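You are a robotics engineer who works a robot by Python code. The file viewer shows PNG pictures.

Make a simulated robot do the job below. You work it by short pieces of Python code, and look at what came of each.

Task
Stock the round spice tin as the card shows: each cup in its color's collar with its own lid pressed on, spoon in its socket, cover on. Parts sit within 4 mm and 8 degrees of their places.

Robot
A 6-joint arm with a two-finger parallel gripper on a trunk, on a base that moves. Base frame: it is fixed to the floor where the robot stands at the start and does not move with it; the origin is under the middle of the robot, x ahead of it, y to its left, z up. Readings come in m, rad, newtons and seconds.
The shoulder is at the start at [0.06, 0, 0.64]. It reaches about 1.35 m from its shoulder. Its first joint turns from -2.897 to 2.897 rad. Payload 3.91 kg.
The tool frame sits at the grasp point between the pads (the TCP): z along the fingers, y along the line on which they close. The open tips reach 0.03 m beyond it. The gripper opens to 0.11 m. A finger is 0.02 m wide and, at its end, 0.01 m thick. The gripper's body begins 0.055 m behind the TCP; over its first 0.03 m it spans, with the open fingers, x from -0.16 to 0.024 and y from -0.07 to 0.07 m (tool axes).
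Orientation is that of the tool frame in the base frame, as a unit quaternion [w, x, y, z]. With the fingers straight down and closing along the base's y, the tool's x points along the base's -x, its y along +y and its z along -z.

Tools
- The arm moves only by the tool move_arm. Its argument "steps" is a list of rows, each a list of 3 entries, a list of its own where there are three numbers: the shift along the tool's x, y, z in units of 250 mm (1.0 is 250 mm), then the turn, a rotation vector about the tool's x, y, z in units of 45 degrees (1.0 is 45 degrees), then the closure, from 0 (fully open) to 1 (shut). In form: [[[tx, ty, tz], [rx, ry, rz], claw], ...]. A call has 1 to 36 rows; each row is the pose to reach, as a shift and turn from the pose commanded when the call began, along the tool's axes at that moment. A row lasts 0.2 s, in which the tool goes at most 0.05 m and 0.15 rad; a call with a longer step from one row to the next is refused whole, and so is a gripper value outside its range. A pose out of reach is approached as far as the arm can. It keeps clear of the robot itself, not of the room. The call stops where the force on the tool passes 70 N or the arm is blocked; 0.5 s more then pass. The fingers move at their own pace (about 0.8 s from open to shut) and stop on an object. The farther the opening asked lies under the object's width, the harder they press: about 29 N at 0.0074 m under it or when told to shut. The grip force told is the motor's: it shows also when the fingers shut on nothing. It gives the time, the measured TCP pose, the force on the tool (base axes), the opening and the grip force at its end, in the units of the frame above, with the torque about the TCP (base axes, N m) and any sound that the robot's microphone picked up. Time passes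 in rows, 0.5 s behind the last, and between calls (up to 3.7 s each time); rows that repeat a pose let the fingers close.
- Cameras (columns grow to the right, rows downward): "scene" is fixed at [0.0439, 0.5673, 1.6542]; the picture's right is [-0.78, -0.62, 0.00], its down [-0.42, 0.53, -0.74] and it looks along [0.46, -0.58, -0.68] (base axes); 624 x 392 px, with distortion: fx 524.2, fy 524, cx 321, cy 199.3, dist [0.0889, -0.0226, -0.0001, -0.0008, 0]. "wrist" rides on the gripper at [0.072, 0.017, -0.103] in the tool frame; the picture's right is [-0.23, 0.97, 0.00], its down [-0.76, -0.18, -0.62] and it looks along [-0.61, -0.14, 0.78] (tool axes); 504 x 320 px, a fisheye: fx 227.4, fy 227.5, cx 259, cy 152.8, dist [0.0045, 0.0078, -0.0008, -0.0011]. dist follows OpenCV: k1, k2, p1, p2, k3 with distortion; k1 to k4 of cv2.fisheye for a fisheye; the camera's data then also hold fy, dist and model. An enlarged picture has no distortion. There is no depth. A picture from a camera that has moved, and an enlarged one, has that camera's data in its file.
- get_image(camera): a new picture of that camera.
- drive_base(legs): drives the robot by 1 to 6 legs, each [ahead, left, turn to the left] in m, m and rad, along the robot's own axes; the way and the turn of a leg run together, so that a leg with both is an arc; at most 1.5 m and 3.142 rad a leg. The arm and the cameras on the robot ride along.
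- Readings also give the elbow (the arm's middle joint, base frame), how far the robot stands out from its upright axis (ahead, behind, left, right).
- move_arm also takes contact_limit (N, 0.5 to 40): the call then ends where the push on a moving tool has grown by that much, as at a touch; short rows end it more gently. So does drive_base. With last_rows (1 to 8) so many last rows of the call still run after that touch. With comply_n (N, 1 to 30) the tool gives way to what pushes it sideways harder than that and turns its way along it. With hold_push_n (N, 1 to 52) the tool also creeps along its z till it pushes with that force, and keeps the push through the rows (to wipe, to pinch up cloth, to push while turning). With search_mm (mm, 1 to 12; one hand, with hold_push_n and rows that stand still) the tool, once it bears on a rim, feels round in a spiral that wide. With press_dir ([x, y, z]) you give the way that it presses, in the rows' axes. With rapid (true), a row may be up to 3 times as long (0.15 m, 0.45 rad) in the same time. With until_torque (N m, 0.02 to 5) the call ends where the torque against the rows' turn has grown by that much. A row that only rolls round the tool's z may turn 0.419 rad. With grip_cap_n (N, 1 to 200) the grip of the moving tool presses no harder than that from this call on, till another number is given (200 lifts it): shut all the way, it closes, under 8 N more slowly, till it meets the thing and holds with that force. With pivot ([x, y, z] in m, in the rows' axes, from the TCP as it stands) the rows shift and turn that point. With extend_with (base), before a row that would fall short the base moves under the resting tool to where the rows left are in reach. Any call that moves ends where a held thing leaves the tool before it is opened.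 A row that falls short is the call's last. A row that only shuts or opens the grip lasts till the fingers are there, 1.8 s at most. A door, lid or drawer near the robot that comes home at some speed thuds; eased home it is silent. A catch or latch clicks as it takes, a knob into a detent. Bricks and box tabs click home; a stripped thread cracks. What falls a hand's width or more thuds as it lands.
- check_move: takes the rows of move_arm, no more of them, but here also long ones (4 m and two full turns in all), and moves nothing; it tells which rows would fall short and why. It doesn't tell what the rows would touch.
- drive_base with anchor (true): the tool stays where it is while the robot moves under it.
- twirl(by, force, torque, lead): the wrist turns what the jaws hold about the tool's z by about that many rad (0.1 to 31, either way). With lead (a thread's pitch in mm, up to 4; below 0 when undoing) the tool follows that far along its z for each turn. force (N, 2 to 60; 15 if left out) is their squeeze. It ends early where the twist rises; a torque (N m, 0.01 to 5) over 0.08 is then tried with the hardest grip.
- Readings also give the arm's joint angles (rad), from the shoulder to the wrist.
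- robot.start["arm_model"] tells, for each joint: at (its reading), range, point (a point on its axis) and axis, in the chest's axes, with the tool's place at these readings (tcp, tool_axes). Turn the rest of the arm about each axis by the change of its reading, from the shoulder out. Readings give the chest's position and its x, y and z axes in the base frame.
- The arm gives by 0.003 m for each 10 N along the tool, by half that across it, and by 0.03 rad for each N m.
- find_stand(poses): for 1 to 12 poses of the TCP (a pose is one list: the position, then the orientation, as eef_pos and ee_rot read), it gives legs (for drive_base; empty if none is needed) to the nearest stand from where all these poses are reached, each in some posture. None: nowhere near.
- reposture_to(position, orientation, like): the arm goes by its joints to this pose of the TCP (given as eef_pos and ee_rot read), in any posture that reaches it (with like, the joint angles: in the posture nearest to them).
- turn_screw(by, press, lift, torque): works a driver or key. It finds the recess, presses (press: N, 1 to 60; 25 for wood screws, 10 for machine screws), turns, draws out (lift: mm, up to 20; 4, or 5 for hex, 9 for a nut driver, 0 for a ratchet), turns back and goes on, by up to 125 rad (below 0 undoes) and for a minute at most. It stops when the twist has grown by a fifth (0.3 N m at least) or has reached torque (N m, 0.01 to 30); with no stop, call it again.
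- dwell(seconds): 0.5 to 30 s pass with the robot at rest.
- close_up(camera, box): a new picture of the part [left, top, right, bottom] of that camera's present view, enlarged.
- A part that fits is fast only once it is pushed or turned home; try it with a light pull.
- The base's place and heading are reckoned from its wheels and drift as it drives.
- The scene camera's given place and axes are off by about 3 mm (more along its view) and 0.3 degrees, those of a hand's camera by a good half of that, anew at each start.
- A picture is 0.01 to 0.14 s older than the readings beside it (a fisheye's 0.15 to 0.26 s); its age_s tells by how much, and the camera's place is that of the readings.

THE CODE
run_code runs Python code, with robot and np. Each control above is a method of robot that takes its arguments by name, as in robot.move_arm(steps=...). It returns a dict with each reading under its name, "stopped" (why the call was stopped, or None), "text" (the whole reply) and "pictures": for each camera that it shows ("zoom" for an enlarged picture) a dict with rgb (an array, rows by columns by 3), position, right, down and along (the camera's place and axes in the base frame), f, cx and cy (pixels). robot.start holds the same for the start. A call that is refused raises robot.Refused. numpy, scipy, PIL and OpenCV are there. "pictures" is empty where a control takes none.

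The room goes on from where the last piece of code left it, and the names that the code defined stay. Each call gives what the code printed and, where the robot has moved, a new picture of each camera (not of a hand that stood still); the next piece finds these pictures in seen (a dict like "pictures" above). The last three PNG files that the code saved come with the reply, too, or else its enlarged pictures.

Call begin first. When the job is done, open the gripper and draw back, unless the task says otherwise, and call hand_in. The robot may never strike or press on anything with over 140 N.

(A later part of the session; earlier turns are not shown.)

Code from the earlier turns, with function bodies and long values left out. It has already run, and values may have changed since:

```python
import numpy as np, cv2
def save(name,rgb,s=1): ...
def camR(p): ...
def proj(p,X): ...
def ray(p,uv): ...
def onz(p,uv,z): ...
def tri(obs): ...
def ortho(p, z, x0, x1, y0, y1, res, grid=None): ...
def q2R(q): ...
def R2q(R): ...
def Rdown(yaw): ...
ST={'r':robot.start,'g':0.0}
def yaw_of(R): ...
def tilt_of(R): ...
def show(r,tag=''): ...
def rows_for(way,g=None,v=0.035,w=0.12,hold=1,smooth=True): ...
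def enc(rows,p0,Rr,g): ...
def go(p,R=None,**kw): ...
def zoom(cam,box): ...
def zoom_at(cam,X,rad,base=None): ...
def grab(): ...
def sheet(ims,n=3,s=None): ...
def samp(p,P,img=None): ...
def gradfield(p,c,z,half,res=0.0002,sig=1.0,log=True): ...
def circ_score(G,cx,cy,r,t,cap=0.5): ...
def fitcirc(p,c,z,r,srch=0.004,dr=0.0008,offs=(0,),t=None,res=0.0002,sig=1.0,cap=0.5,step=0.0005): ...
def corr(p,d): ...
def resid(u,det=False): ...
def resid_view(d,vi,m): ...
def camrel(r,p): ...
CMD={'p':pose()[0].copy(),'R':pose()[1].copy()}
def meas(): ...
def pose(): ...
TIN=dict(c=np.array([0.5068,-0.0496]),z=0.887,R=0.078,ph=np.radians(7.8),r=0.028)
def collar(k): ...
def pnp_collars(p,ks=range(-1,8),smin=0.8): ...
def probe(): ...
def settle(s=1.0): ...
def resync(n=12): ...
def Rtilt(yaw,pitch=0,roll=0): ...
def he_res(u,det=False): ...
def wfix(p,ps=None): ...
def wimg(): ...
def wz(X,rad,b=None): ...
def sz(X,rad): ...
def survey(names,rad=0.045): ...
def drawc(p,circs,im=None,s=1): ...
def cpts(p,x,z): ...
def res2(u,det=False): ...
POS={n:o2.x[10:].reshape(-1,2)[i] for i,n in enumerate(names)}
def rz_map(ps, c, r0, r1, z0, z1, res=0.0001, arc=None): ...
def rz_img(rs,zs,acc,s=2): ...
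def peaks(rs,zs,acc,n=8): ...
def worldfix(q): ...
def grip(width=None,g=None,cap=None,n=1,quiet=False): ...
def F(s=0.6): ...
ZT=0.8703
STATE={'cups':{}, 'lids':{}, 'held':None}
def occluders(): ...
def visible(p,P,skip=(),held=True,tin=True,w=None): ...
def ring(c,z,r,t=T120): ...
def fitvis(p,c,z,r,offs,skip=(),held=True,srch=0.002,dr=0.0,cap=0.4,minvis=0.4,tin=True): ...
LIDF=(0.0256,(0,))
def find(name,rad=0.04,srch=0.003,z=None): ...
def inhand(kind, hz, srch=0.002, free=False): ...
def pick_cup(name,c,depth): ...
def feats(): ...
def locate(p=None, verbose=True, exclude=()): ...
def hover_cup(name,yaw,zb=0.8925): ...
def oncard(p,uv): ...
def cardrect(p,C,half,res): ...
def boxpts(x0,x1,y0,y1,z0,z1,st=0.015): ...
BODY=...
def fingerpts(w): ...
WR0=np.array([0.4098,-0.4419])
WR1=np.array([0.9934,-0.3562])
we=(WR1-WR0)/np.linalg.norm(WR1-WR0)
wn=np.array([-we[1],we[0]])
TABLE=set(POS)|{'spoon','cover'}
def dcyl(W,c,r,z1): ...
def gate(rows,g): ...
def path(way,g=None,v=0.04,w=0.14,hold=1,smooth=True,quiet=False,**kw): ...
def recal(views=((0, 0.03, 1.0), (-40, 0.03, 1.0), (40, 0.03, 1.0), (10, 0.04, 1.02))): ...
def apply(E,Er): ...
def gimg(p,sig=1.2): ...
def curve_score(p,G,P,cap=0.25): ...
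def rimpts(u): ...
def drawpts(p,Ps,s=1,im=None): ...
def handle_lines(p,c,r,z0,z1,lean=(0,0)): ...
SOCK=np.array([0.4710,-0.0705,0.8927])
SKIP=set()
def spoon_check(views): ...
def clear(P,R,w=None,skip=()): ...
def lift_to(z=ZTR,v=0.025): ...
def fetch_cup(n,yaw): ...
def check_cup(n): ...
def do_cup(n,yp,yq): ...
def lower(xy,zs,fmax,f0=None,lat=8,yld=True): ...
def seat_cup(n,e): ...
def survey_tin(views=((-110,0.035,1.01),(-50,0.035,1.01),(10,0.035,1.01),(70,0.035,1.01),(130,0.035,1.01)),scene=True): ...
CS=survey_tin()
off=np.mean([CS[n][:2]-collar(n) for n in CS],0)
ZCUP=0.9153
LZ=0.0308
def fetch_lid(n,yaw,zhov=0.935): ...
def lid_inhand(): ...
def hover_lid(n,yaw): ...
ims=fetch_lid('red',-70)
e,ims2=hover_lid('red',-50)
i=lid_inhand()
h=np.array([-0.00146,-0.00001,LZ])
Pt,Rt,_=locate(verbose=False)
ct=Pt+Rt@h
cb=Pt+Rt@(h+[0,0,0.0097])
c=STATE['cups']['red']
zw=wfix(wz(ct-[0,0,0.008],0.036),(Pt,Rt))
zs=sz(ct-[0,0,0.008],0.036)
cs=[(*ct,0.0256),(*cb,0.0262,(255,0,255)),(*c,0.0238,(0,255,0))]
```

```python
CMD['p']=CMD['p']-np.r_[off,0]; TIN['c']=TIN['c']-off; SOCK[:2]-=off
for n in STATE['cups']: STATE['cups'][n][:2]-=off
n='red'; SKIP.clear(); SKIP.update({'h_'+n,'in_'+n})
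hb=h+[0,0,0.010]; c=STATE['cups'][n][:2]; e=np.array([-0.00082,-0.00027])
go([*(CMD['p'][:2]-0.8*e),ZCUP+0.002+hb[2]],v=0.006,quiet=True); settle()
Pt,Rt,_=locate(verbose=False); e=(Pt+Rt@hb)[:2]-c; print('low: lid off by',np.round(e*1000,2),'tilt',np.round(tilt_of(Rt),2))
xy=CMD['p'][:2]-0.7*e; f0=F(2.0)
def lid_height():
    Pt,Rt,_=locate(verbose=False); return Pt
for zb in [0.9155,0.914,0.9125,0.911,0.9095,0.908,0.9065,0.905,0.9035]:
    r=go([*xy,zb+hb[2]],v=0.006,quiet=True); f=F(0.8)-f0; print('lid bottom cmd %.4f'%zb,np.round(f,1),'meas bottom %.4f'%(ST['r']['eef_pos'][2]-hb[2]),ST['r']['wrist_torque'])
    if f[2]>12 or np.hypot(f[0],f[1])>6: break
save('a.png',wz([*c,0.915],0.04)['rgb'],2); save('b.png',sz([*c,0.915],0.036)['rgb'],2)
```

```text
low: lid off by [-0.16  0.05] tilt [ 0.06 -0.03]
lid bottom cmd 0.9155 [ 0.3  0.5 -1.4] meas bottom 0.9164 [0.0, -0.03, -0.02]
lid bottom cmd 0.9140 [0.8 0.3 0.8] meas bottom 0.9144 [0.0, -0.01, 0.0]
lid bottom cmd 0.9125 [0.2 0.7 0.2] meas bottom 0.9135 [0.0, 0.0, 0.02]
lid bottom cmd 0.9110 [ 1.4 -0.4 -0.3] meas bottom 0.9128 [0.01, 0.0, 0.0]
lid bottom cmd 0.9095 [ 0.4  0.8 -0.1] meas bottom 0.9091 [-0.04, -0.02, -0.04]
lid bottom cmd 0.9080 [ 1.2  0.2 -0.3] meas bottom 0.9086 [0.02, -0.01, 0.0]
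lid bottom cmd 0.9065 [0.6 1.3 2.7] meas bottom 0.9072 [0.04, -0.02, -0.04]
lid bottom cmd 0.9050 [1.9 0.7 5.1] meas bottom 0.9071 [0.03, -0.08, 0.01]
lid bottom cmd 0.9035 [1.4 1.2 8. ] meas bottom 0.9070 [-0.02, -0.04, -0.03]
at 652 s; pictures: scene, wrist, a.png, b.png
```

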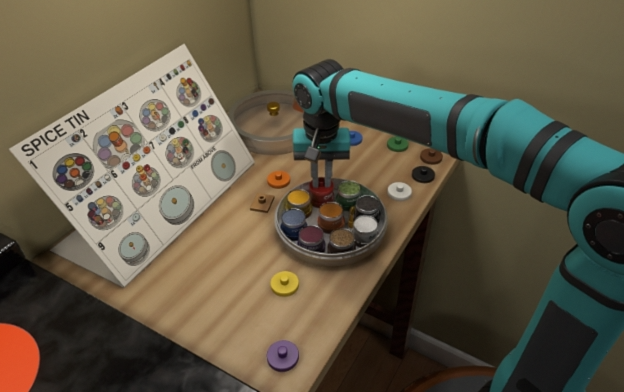

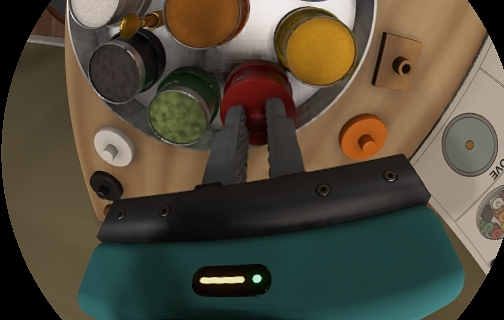

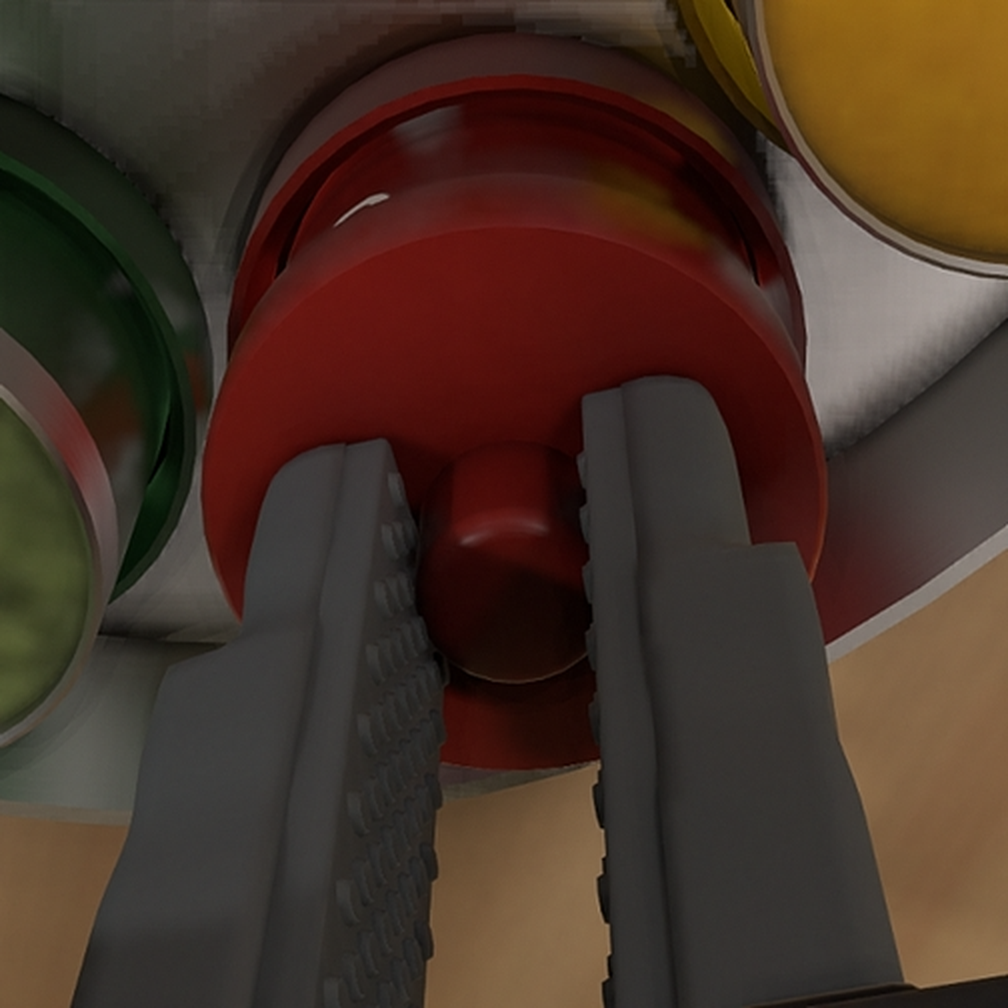

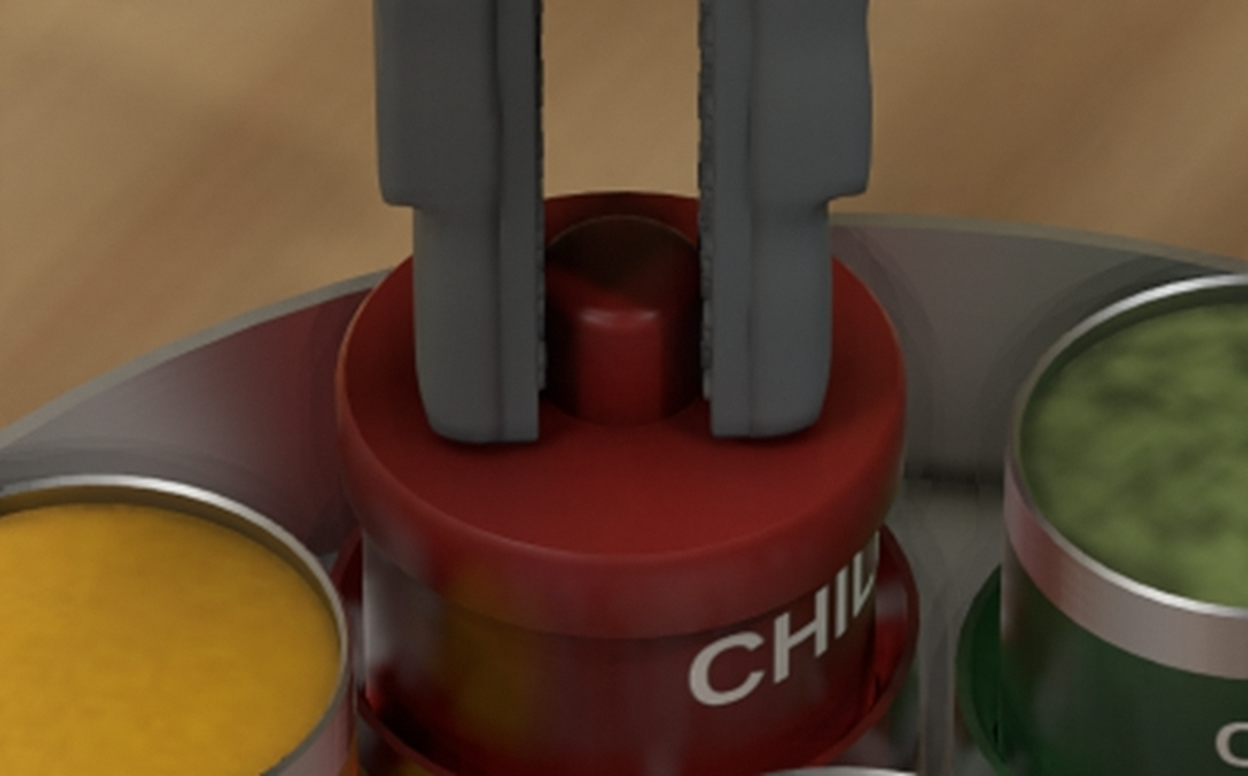

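```python
def settle(s=1.0):
    r=robot.dwell(seconds=s); ST['r']=r
    extra=[l for l in r['text'].split('\n') if not l.startswith(('time_s','eef_pos','ee_rot','force','mean force','wrist_t','grip_','joint','elbow','robot x','stands','chest'))]
    if extra: print('   TEXT:',extra)
    return r
def F(s=0.6):
    r=settle(s); return np.array(r.get('mean force',r['force']))
for zb in [0.902,0.9005,0.899,0.8975]:
    r=go([*xy,zb+hb[2]],v=0.006,quiet=True); f=F(0.8)-f0; print('lid bottom cmd %.4f'%zb,np.round(f,1),'meas bottom %.4f'%(ST['r']['eef_pos'][2]-hb[2]),ST['r']['wrist_torque'])
    if f[2]>20 or np.hypot(f[0],f[1])>8: break
go([*xy,0.9073+hb[2]],v=0.004,quiet=True); print(F(1.5)); z1=sz([*c,0.905],0.036)
go([*xy,0.9073+0.003+hb[2]],v=0.002,quiet=True); print(F(1.5)); z2=sz([*c,0.905],0.036)
save('a.png',sheet([z1['rgb'],z2['rgb']],2),1.5)
```

```text
TEXT: ['heard: snap']
lid bottom cmd 0.9020 [-0.5 -0.7 13.2] meas bottom 0.9070 [-0.04, 0.07, -0.01]
lid bottom cmd 0.9005 [ 1.7  0.9 15.7] meas bottom 0.9070 [0.0, -0.03, 0.01]
lid bottom cmd 0.8990 [-0.8 -0.7 20.3] meas bottom 0.9069 [-0.07, 0.07, -0.02]
[ 1.68 -0.29  1.79]
[-0.17 -0.99 -1.09]
at 661 s; pictures: scene, wrist, a.png
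```

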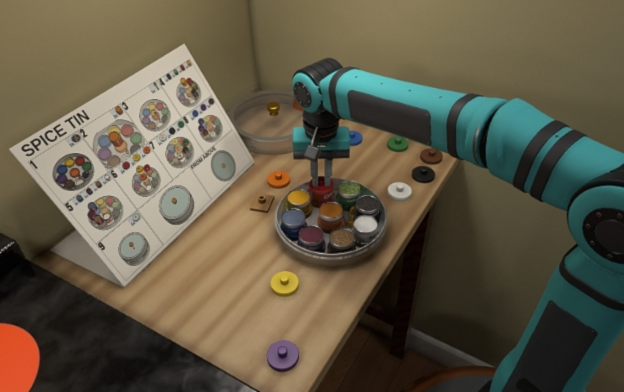

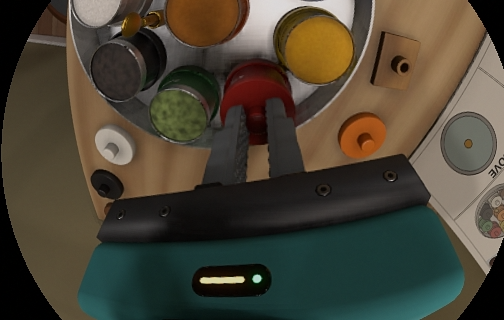

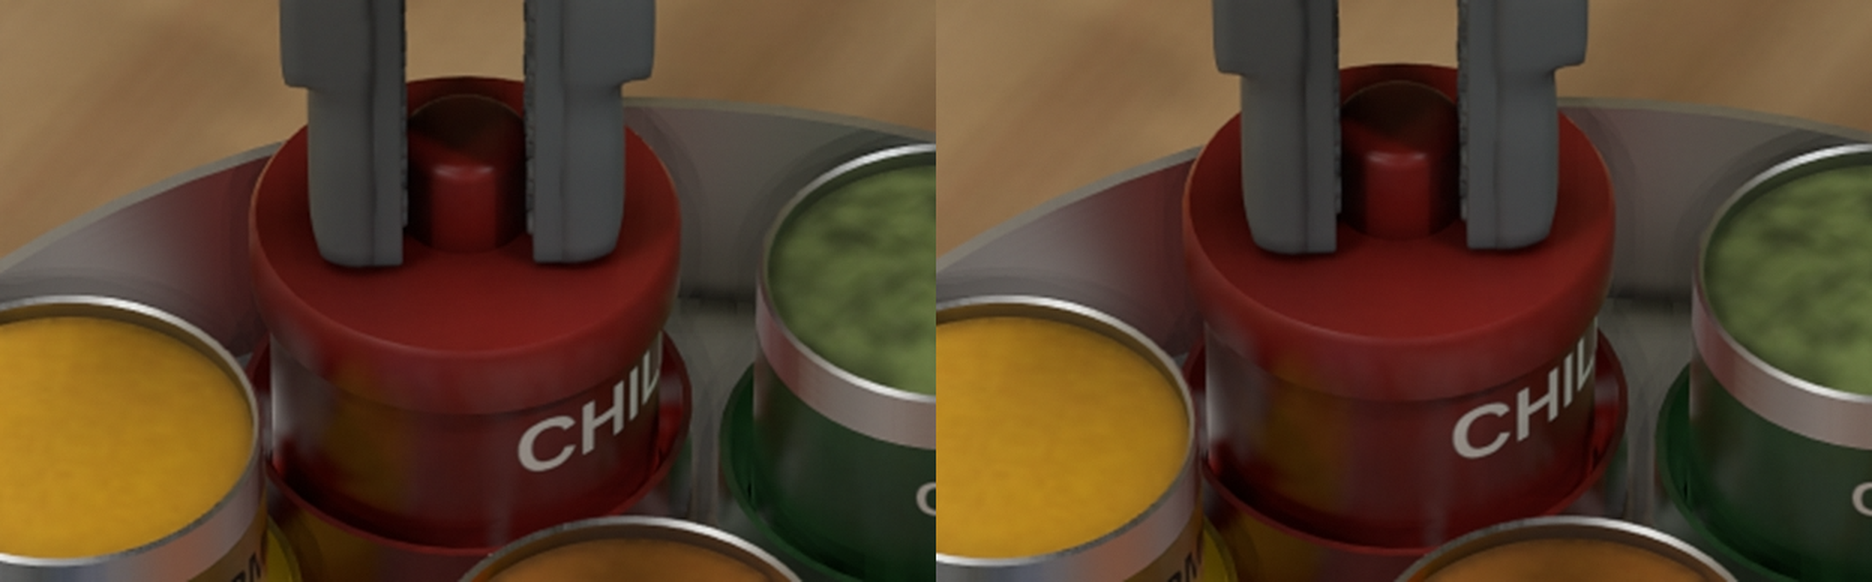

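```python
ZLID=0.9173
def release_lid(n):
    xy=CMD['p'][:2].copy(); hb=STATE['h'][2]+0.010
    go([*xy,0.9066+hb],v=0.003,quiet=True); grip(0.026,n=3,quiet=True); settle(0.5); STATE['held']=None
    STATE['lids'][n]=np.r_[STATE['cups'][n][:2],ZLID]
    go([*xy,0.968],v=0.008,quiet=True); SKIP.clear(); go([*xy,0.99],v=0.015,g=1-0.07/0.11,quiet=True); settle()
    Pt,Rt,_=locate(verbose=False,exclude=(n,)); c=STATE['cups'][n][:2]; p=wfix(wz([*c,ZLID],0.036),(Pt,Rt))
    x,s,v=fitvis(p,c,ZLID,*LIDF,skip=(n,'lid'+n),dr=0.0003,srch=0.001,cap=0.3)
    print(n,'lid off cup axis',np.round((x[:2]-c)*1000,2),'r %.2f s %.2f'%(x[2]*1000,s),'tool offset',np.round((Pt-CMD['p'])*1000,2))
    if s>0.75: STATE['lids'][n][:2]=c+0.7*(x[:2]-c)
    return [drawc(p,[(*c,ZLID,0.0256)]),drawc(sz([*c,0.91],0.045),[(*c,ZLID,0.0256)])]
def press_lid(n,e):
    assert np.linalg.norm(e)<0.001,e
    hb=STATE['h'][2]+0.010; xy=CMD['p'][:2]-0.6*e; f0=F(1.5); snap=False
    for zb in [0.9145,0.912,0.9095,0.907,0.9045,0.9025,0.901,0.8995,0.898,0.8965]:
        r=go([*xy,zb+hb],v=0.004,quiet=True); snap|='snap' in r['text']; f=F(0.7)-f0; snap|='snap' in ST['r']['text']
        zm=ST['r']['eef_pos'][2]-hb; print('   cmd %.4f'%zb,np.round(f,1),'meas %.4f'%zm)
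        assert not (f[2]>5 and zm>0.9105),'lid rides high'
        assert np.hypot(f[0],f[1])<8
        if snap and f[2]>14: break
        if np.hypot(f[0],f[1])>2.0 and f[2]<5: xy=xy+f[:2]*0.0001
    assert snap,'no snap'
_hl=hover_lid
def hover_lid(n,yaw):
    SKIP.clear(); SKIP.update({'h_'+n,'in_'+n}); return _hl(n,yaw)
def do_lid(n,yp,yq):
    ims=fetch_lid(n,yp); h=STATE['h']
    assert abs(h[0])<0.002 and abs(h[1])<0.0005,h
    e,_=hover_lid(n,yq); press_lid(n,e); return [ims[1]]+release_lid(n)
ims=release_lid('red')
ims+=do_lid('yellow',-10,0); save('a.png',sheet(ims,3))
```

```text
red lid off cup axis [ 0.23 -0.1 ] r 25.59 s 0.90 tool offset [-0.91  0.57 -0.19]
lid_yellow at [481.5053 127.1981] d [ 0.81 -0.73] score 0.89 vis 0.70
force [-0.3 -0.6  0. ]
width 0.0144 gf 21.8
in hand [ 0.5   0.21 30.8 ] r 25.33 score 0.84 vis 0.52
    orange [1.29 0.5 ] s0.99 v0.72;    blue [1.16 0.81] s0.98 v1.00;    green [1.45 0.54] s0.93 v1.00;    red [1.7 0.7] s0.97 v1.00;
    tool offset mm [-1.28 -0.82 -0.18] mrad [ 0.   0.2 -2.9] n 4
lid off by [-1.29 -0.82]
low: lid off by [-0.33 -0.49] tilt [-0.03 -0.01]
   cmd 0.9145 [-0.3  0.1  0.2] meas 0.9154
   cmd 0.9120 [-0.5 -0.2  0.3] meas 0.9119
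   cmd 0.9095 [-0.3 -0.  -0. ] meas 0.9098
   cmd 0.9070 [-0.6  0.3  4.3] meas 0.9093
   cmd 0.9045 [ 0.5 -0.1 10. ] meas 0.9080
   TEXT: ['heard: snap']
   cmd 0.9025 [-1.2 -1.2 15.8] meas 0.9079
yellow lid off cup axis [ 0.75 -0.13] r 25.79 s 0.90 tool offset [-1.39 -0.52 -0.73]
at 702 s; pictures: scene, wrist, a.png
```

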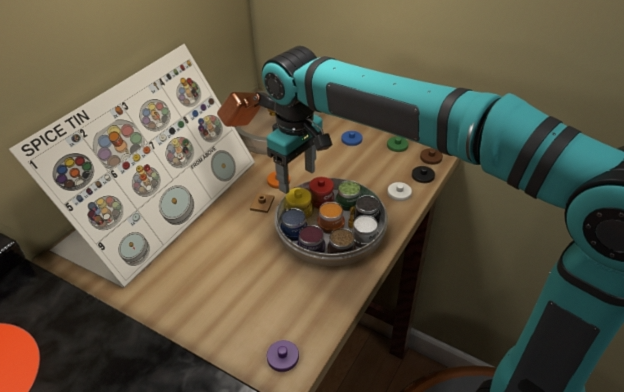

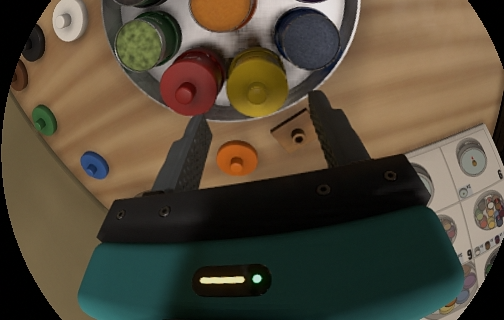

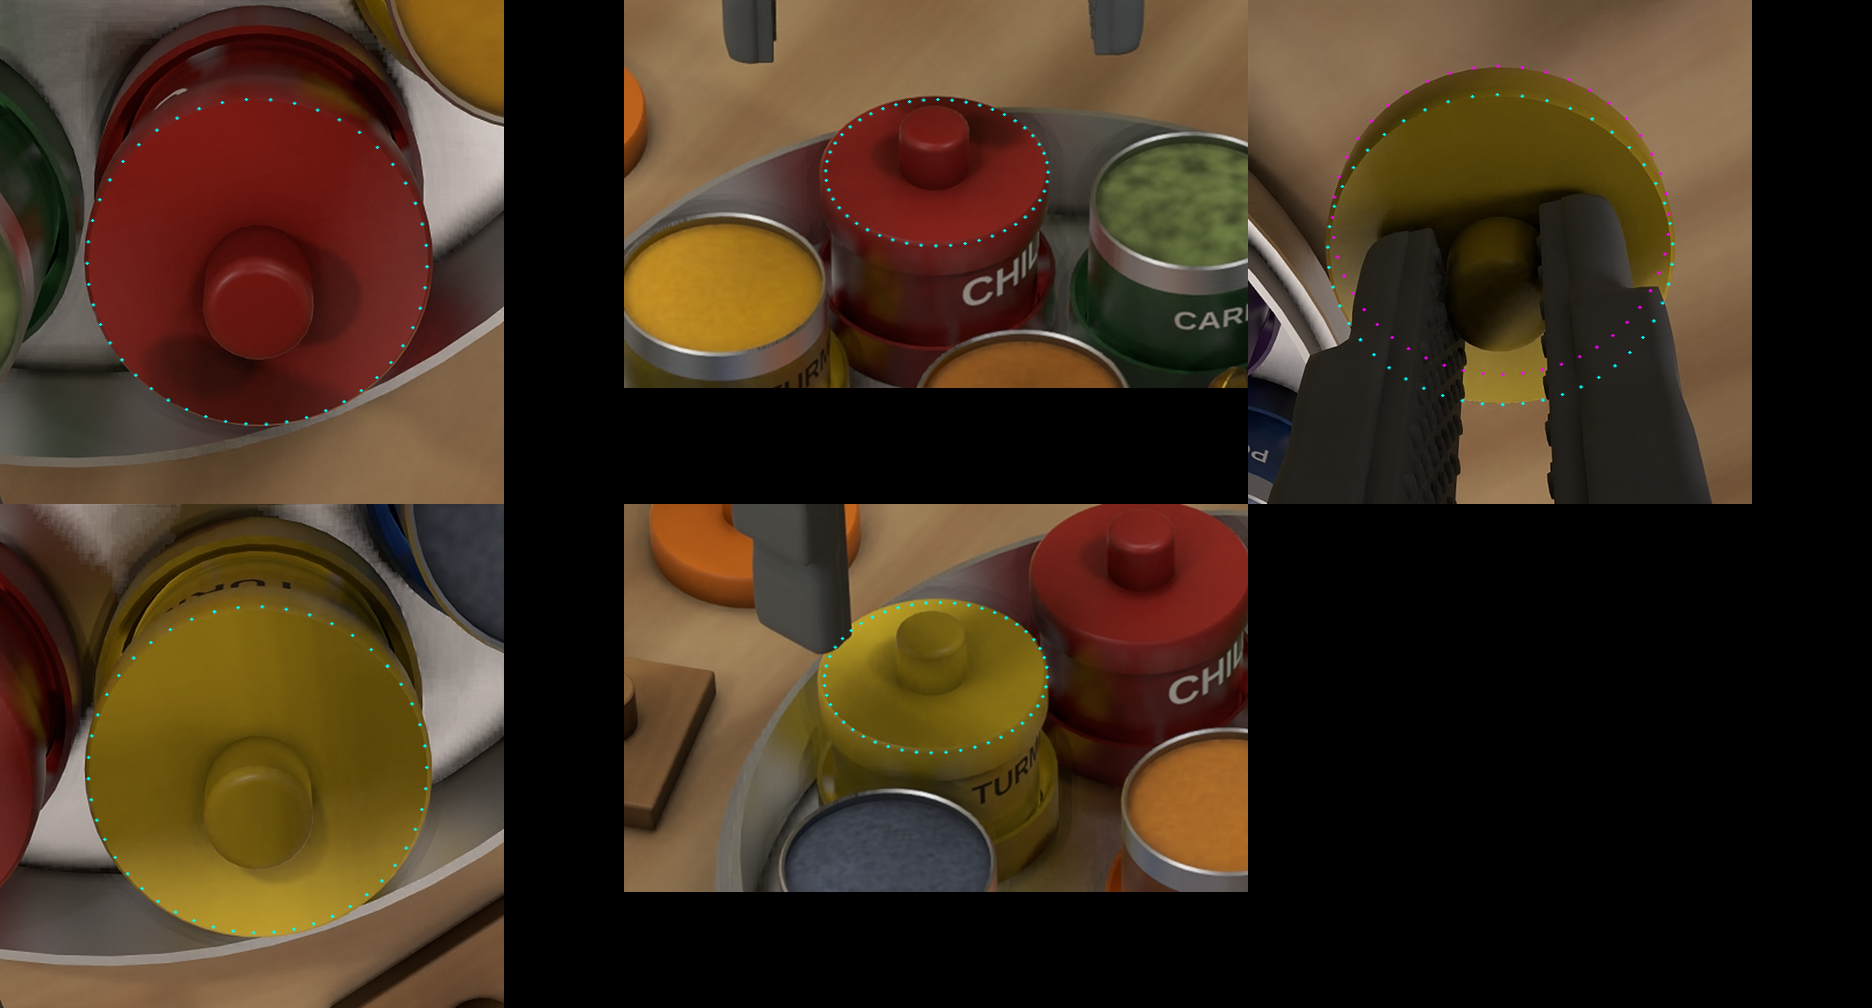

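```python
apply(np.array([-0.0008,-0.0002,-0.0002]),np.zeros(3))
ims=do_lid('orange',-85,-20)
for n in ['white','black','green','blue','purple','brown']:
    print(n,' '.join('%d:%.0f'%(y,1000*min(v for k,v in clear(np.r_[POS['lid_'+n],0.9108],Rdown(y),0.03,{'lid_'+n}).items())) for y in range(-30,151,15)))
ims+=do_lid('white',-20,-110); save('a.png',sheet(ims,3))
```

```text
lid_orange at [687.9184 -87.9476] d [0.55 0.21] score 0.86 vis 0.70
force [-0.2  0.1  0.2]
width 0.0146 gf 23.6
in hand [-1.28  0.17 30.8 ] r 25.24 score 0.91 vis 0.53
    blue [-0.16  0.61] s0.90 v1.00;    purple [-0.52  0.45] s0.92 v1.00;    brown [-0.66  0.35] s0.99 v0.66;    white [-0.43  0.68] s0.83 v1.00;    black [-0.42  0.39] s0.97 v1.00;    green [-0.45  0.58] s0.98 v0.54;
    tool offset mm [ 0.57 -0.46 -0.09] mrad [-0.8  1.8 -0.5] n 6
lid off by [ 0.49 -0.49]
low: lid off by [ 0.09 -0.37] tilt [-0.14  0.01]
   cmd 0.9145 [-0.   0.1  0.1] meas 0.9155
   cmd 0.9120 [-0.  -0.1  0. ] meas 0.9128
   cmd 0.9095 [ 0.1 -0.2  0.2] meas 0.9106
   cmd 0.9070 [-1.7 -0.   3.4] meas 0.9100
   cmd 0.9045 [ 0.2 -0.3 10.1] meas 0.9097
   TEXT: ['heard: snap']
   cmd 0.9025 [-3.1  0.2 15.9] meas 0.9097
orange lid off cup axis [ 0.44 -0.56] r 25.77 s 0.90 tool offset [ 0.12 -0.75 -0.74]
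white -30:26 -15:26 0:26 15:26 30:26 45:26 60:26 75:26 90:26 105:26 120:26 135:26 150:26
black -30:-8 -15:20 0:20 15:22 30:20 45:20 60:23 75:26 90:26 105:25 120:21 135:24 150:23
green -30:-86 -15:-55 0:-22 15:-22 30:-24 45:-21 60:-30 75:-42 90:-48 105:-52 120:-57 135:-53 150:-43
blue -30:-53 -15:-22 0:11 15:11 30:9 45:12 60:3 75:-9 90:-15 105:-19 120:-24 135:-21 150:-10
purple -30:59 -15:94 0:96 15:96 30:96 45:96 60:96 75:96 90:96 105:96 120:96 135:96 150:96
brown -30:-81 -15:-50 0:-17 15:-17 30:-19 45:-16 60:-25 75:-37 90:-43 105:-47 120:-52 135:-49 150:-38
lid_white at [ 448.3811 -223.8038] d [-0.03 -0.1 ] score 0.92 vis 0.71
force [-0.   0.  -0.2]
width 0.0146 gf 21.3
in hand [ 0.11  0.23 30.8 ] r 25.19 score 0.70 vis 0.53
    orange [-1.59 -1.2 ] s1.00 v1.00;    brown [-1.58 -1.06] s0.99 v1.00;    black [-1.12 -1.13] s0.99 v0.63;    green [-1.13 -1.06] s0.92 v1.00;    red [-0.6  -0.99] s0.98 v1.00;
    tool offset mm [ 1.54  1.21 -0.1 ] mrad [-0.9  3.1 -3.4] n 5
lid off by [1.41 1.17]
low: lid off by [0.25 0.08] tilt [-0.18 -0.05]
   cmd 0.9145 [ 0.4  0.  -0.1] meas 0.9152
   cmd 0.9120 [0.2 0.4 0. ] meas 0.9116
   cmd 0.9095 [ 0.4  0.4 -0.2] meas 0.9094
   cmd 0.9070 [-0.1  1.2  4.9] meas 0.9101
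   cmd 0.9045 [-0.2 -1.6 10.1] meas 0.9100
   TEXT: ['heard: snap']
   cmd 0.9025 [ 1.3 -0.4 15.2] meas 0.9099
white lid off cup axis [-0.62 -0.4 ] r 25.61 s 0.96 tool offset [ 1.93  0.44 -0.56]
at 779 s; pictures: scene, wrist, a.png
```

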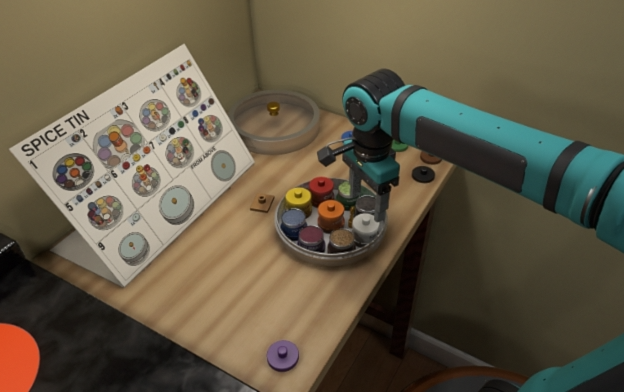

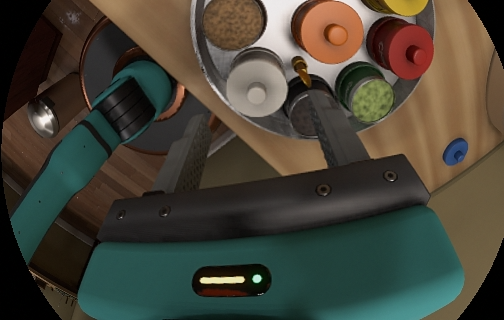

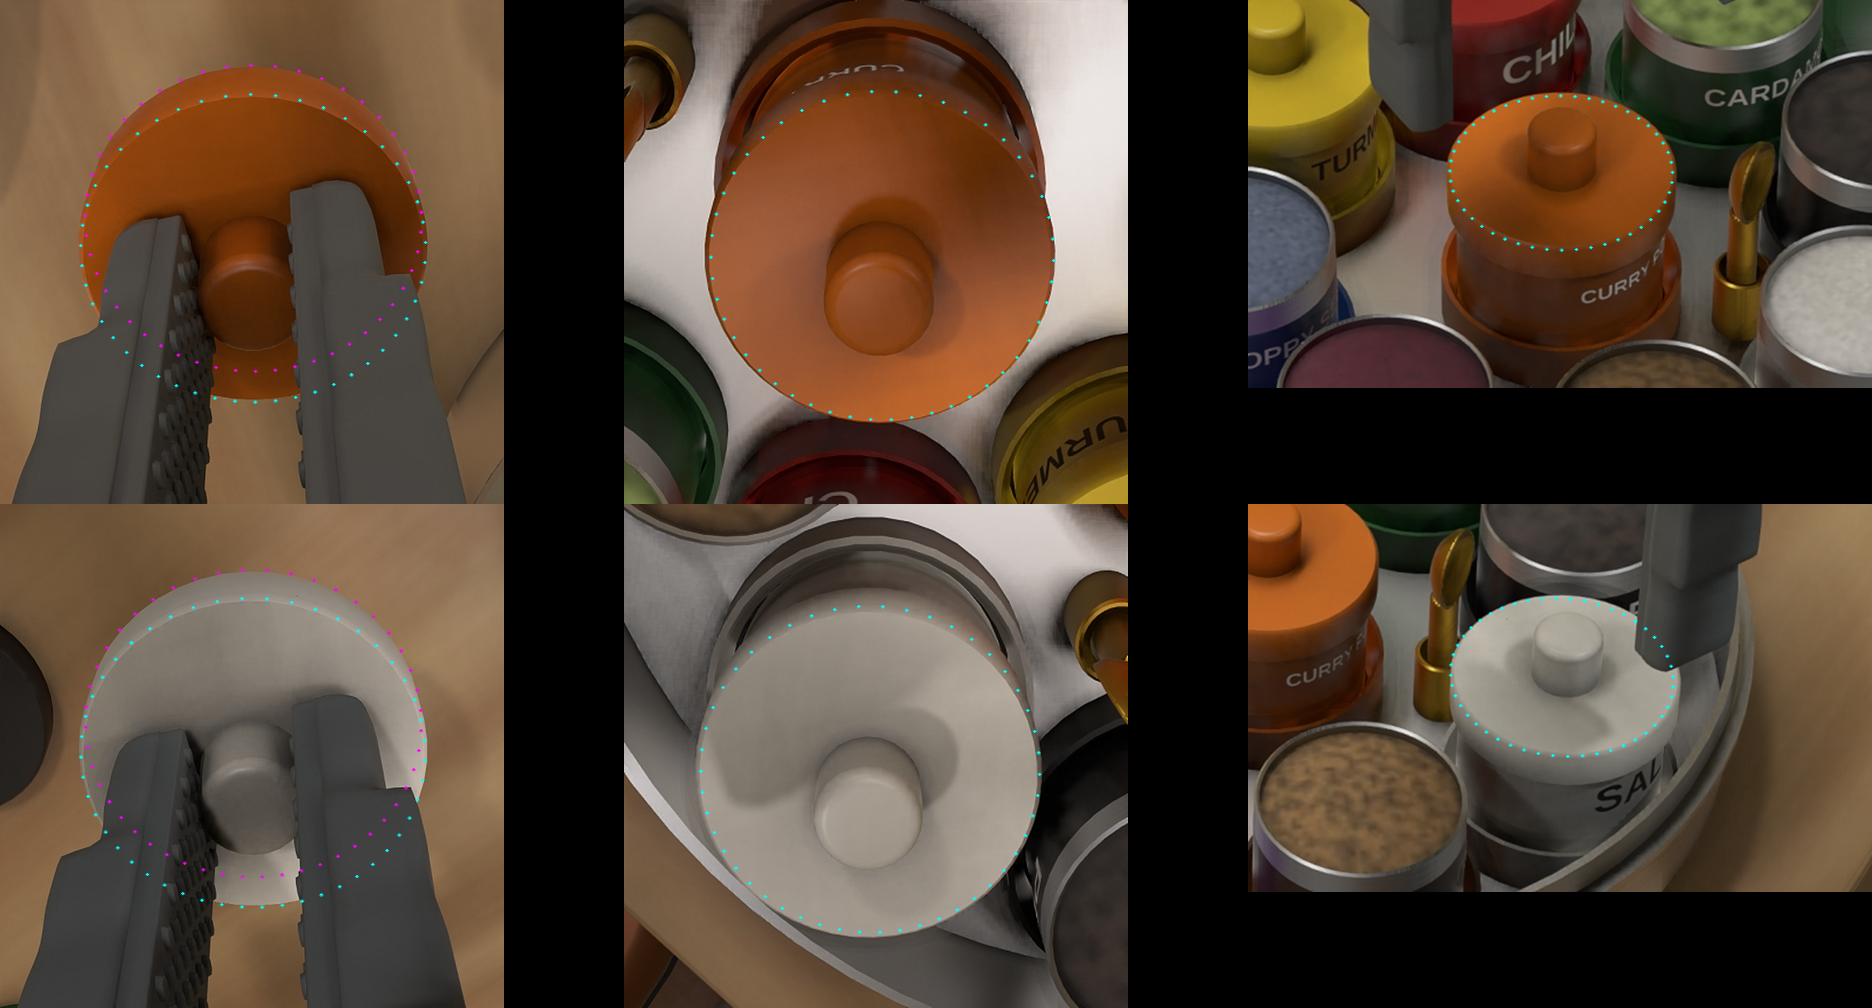

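```python
ZLID=0.9179
for n in STATE['lids']: STATE['lids'][n][2]=ZLID
apply(np.array([0.0005,0.0001,0.0]),np.zeros(3))
go([0.45,-0.15,1.0],20,quiet=True)
ims=do_lid('black',20,-100); save('a.png',sheet(ims,3))
go([0.45,-0.15,1.02],20,quiet=True)
go([0.45,-0.32,1.04],75,quiet=True); settle()
zw1=wz([0.43,-0.43,0.87],0.07); save('b.png',zw1['rgb'],2); print(zw1['position'])
zs1=sz([0.43,-0.43,0.86],0.07); save('c.png',zs1['rgb'],2)
```

```text
lid_black at [ 437.1302 -307.7854] d [ 0.38 -0.45] score 0.78 vis 0.70
force [-0.2  0.1  0.1]
width 0.0147 gf 23.1
in hand [-0.39  0.18 30.8 ] r 25.34 score 0.89 vis 0.53
    orange [-1.01 -1.18] s1.00 v0.68;    white [-0.69 -1.44] s0.97 v1.00;    green [-0.61 -0.98] s0.93 v1.00;    red [-0.7  -0.56] s0.99 v1.00;
    tool offset mm [0.61 1.26 0.14] mrad [ 0.6 -0.  -5. ] n 4
lid off by [0.6  1.28]
low: lid off by [-0.25 -0.64] tilt [-0.  0.]
   cmd 0.9145 [-0.  -0.3 -0.3] meas 0.9153
   cmd 0.9120 [-0.2 -0.  -0.4] meas 0.9125
   cmd 0.9095 [-0.4 -0.1 -0.5] meas 0.9108
   cmd 0.9070 [-0.7 -0.9  2.9] meas 0.9087
   TEXT: ['heard: snap']
   cmd 0.9045 [-1.5  0.6  9.5] meas 0.9084
   cmd 0.9025 [ 0.7 -0.3 15.1] meas 0.9084
black lid off cup axis [-0.07 -0.3 ] r 25.40 s 0.91 tool offset [ 0.37  1.17 -0.13]
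[ 0.4138 -0.385   1.1457]
at 829 s; pictures: scene, wrist, a.png, b.png, c.png
```

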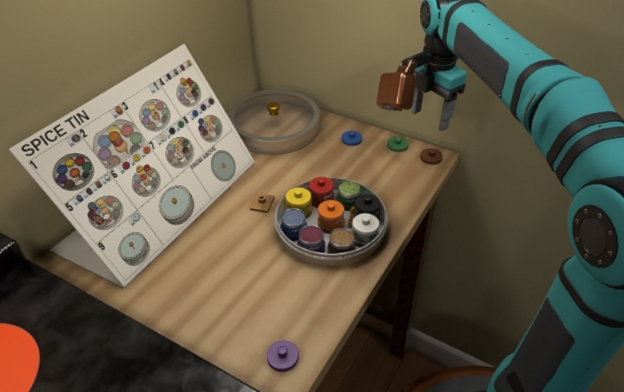

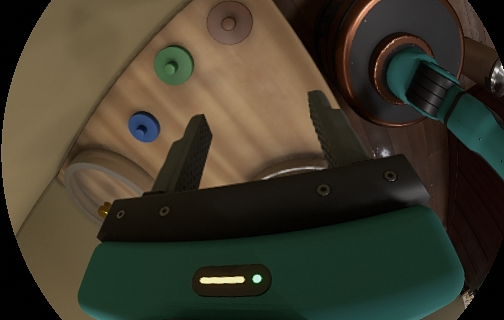

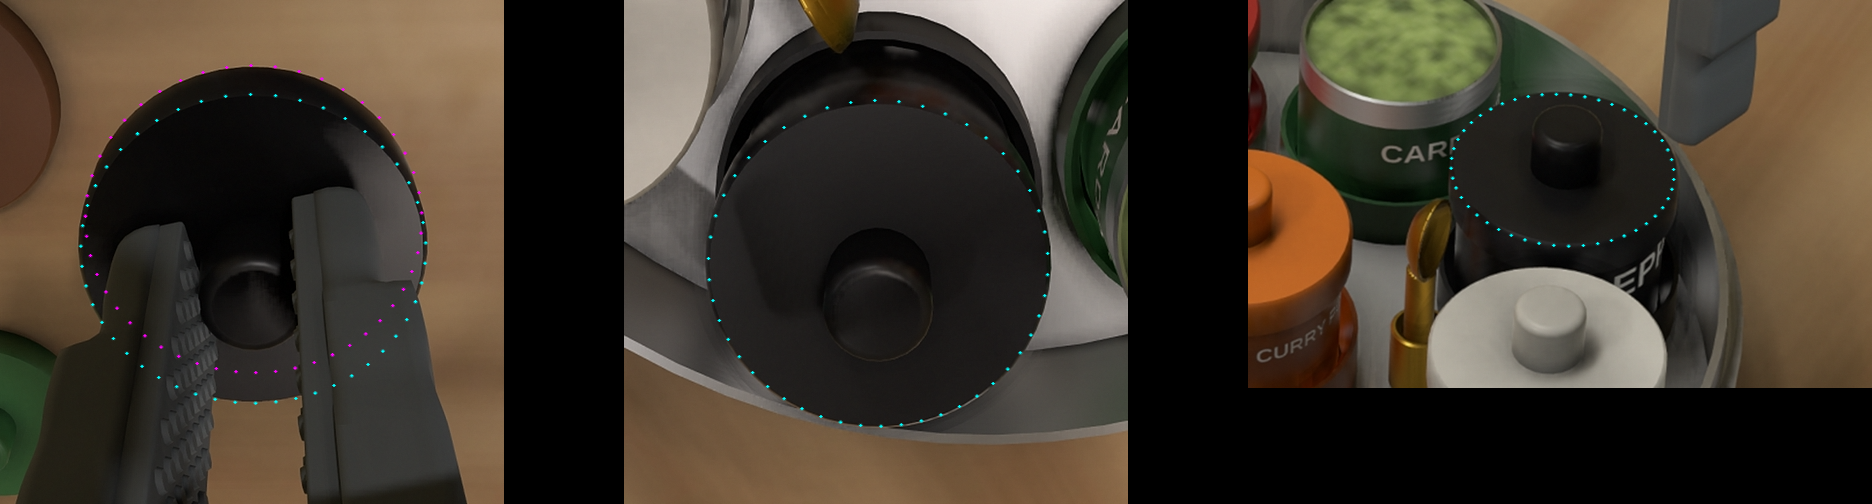

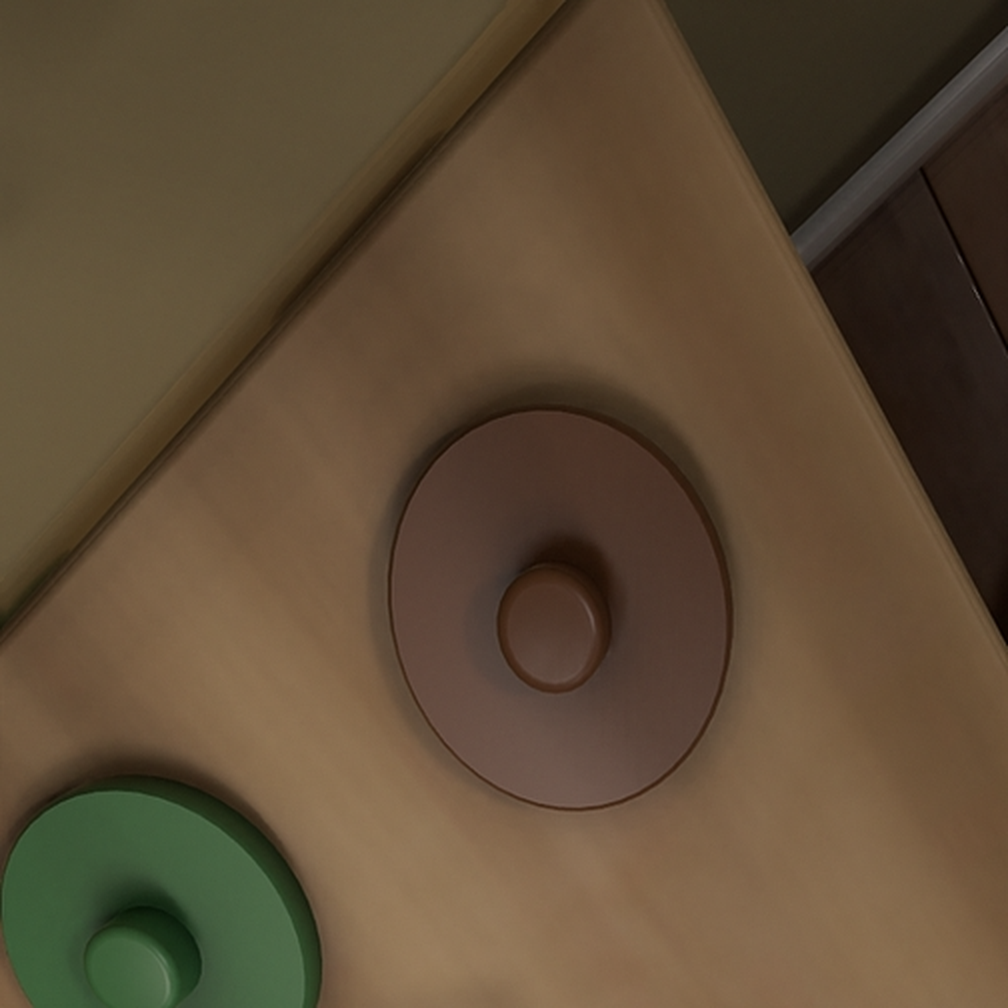

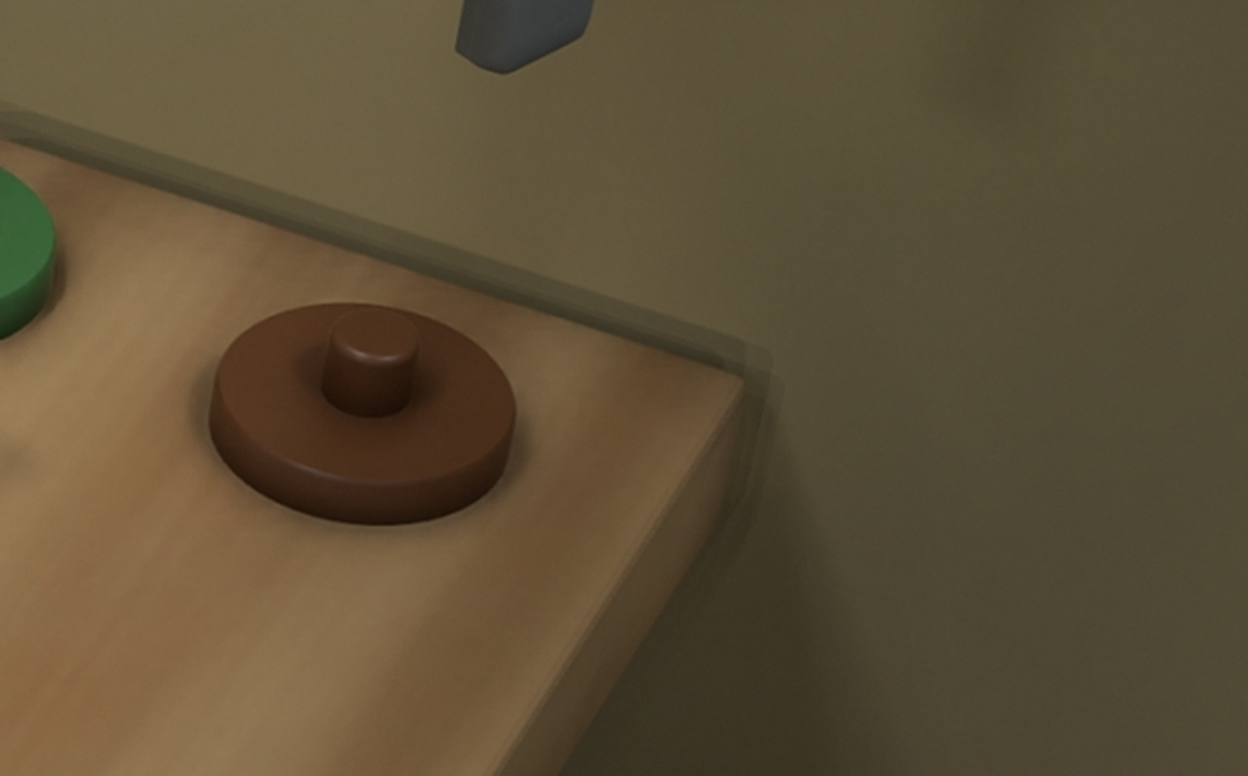

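```python
for uv in [(285,2),(150,155),(2,322)]:
    X=onz(zw1,uv,ZT); print('edge',X,(X[:2]-WR0)@wn)
for zb in (0.07,0.1):
    for uv in [(396,117),(500,15)]:
        X=onz(zw1,uv,zb); print('skirting top',X,(X[:2]-WR0)@wn)
def lean_pose(c,yaw,pit,up=0.0):
    R=Rtilt(yaw,pit,0); zt=0.880+0.010*np.sin(np.radians(abs(pit)))+0.0012
    tip=np.r_[c,zt]+np.array([R[0,2],R[1,2],0])/abs(R[2,2])*0.004   # pad centred on the knob 4 mm above the tip
    return tip-R[:,2]*0.03+[0,0,up],R
for n in ['green','brown','blue']:
    res=[]
    for yaw in range(20,130,5):
        for pit in (0,5,10,13,16,19,22,25):
            P,R=lean_pose(POS['lid_'+n],yaw,pit); d=clear(P,R,0.028,{'lid_'+n}); k=min(d,key=d.get); res.append((round(d[k]*1000,1),yaw,pit,k,round(d['wallR']*1000),round(d['table']*1000),round(d['tin_body']*1000)))
    res.sort(reverse=True); print(n,[tuple(float(x) if not isinstance(x,str) else x for x in r_) for r_ in res[:8]])
```

```text
edge [ 0.4186 -0.433   0.8703] 0.007536445101217634
edge [ 0.4688 -0.4258  0.8703] 0.007388944039438601
edge [ 0.5365 -0.4162  0.8703] 0.007068699048812531
skirting top [ 0.3736 -0.4435  0.07  ] 0.003650603664499599
skirting top [ 0.2445 -0.4618  0.07  ] 0.004287679225074203
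skirting top [ 0.3747 -0.4419  0.1   ] 0.00510345492244338
skirting top [ 0.2493 -0.4597  0.1   ] 0.005722763724931651
green [(13.7, 60.0, 25.0, 'wallR', 14.0, 22.0, 40.0), (11.8, 65.0, 25.0, 'wallR', 12.0, 22.0, 25.0), (10.8, 55.0, 25.0, 'wallR', 11.0, 22.0, 56.0), (10.1, 70.0, 25.0, 'wallR', 10.0, 22.0, 13.0), (8.0, 60.0, 22.0, 'wallR', 8.0, 32.0, 43.0), (7.6, 55.0, 22.0, 'wallR', 8.0, 32.0, 58.0), (5.8, 50.0, 25.0, 'wallR', 6.0, 22.0, 74.0), (5.7, 65.0, 22.0, 'wallR', 6.0, 32.0, 29.0)]
brown [(15.7, 55.0, 25.0, 'wallR', 16.0, 22.0, 20.0), (12.9, 60.0, 22.0, 'wallR', 13.0, 32.0, 18.0), (12.5, 55.0, 22.0, 'wallR', 13.0, 32.0, 26.0), (11.7, 60.0, 25.0, 'tin_body', 19.0, 22.0, 12.0), (10.7, 50.0, 25.0, 'wallR', 11.0, 22.0, 32.0), (10.6, 65.0, 22.0, 'wallR', 11.0, 32.0, 13.0), (10.0, 80.0, 25.0, 'tin_body', 13.0, 22.0, 10.0), (9.4, 85.0, 25.0, 'tin_body', 12.0, 22.0, 9.0)]
blue [(20.6, 85.0, 19.0, 'tin_body', 26.0, 41.0, 21.0), (19.3, 85.0, 16.0, 'wallR', 19.0, 50.0, 23.0), (19.2, 50.0, 5.0, 'wallR', 19.0, 82.0, 115.0), (17.2, 80.0, 16.0, 'cover', 20.0, 50.0, 36.0), (17.1, 85.0, 22.0, 'tin_body', 33.0, 32.0, 17.0), (16.6, 45.0, 5.0, 'wallR', 17.0, 82.0, 115.0), (15.8, 55.0, 5.0, 'wallR', 16.0, 82.0, 111.0), (14.9, 80.0, 19.0, 'cover', 27.0, 41.0, 34.0)]
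at 829 s; pictures: none, as the robot has not moved
```

```python
WR0=WR0+wn*0.006; WR1=WR1+wn*0.006; wang=np.degrees(np.arctan2(we[1],we[0])); print(wang)
for n in ['green','brown','blue']: print(n,(POS['lid_'+n]-WR0)@wn)
go([0.48,-0.30,1.05],60,g=1-0.028/0.11,quiet=True)
for yaw,pit in [(60,0),(60,18),(60,25),(70,25),(80,25),(70,20),(50,20),(45,5),(10,0)]:
    R=Rtilt(yaw-wang,pit,0); go([0.48,-0.31,1.05],R,quiet=True); r=settle(0.6)
    sup=r['stands out'][3]-(r['robot x, y, heading'][1]-r['eef_pos'][1])-(-0.002)*(-0.48)*0
    W=np.vstack([BODY,fingerpts(0.028)])@R.T
    print(yaw,pit,'real support from TCP %.1f'%(sup*1000),'model %.1f'%(-W[:,1].min()*1000),'tip at %.1f'%(-R[1,2]*30),r['joint angles'])
```

```text
8.354014807489595
green 0.04588439183567192
brown 0.050801474868961034
blue 0.07879591247619716
60 0 real support from TCP 67.9 model 81.5 tip at -0.0 [0.637, -0.127, 0.0, 1.738, -0.002, 1.527, -1.539]
60 18 real support from TCP 37.1 model 57.6 tip at 7.3 [0.515, -0.117, 0.0, 1.747, -0.311, 1.56, -1.407]
60 25 real support from TCP 32.9 model 46.7 tip at 9.9 [0.471, -0.112, 0.0, 1.759, -0.431, 1.581, -1.36]
70 25 real support from TCP 29.8 model 51.3 tip at 11.2 [0.468, -0.136, 0.0, 1.782, -0.44, 1.515, -1.511]
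80 25 real support from TCP 34.2 model 54.3 tip at 12.0 [0.471, -0.162, 0.0, 1.806, -0.436, 1.435, -1.674]
70 20 real support from TCP 40.7 model 60.1 tip at 9.0 [0.501, -0.138, 0.0, 1.77, -0.347, 1.508, -1.557]
50 20 real support from TCP 42.8 model 56.8 tip at 6.8 [0.51, -0.096, 0.0, 1.73, -0.328, 1.621, -1.237]
45 5 real support from TCP 54.1 model 69.6 tip at 1.6 [0.604, -0.117, 0.0, 1.731, -0.084, 1.557, -1.239]
10 0 real support from TCP 59.0 model 71.7 tip at -0.0 [0.637, -0.127, 0.0, 1.74, -0.002, 1.525, -0.667]
at 847 s; pictures: scene, wrist
```

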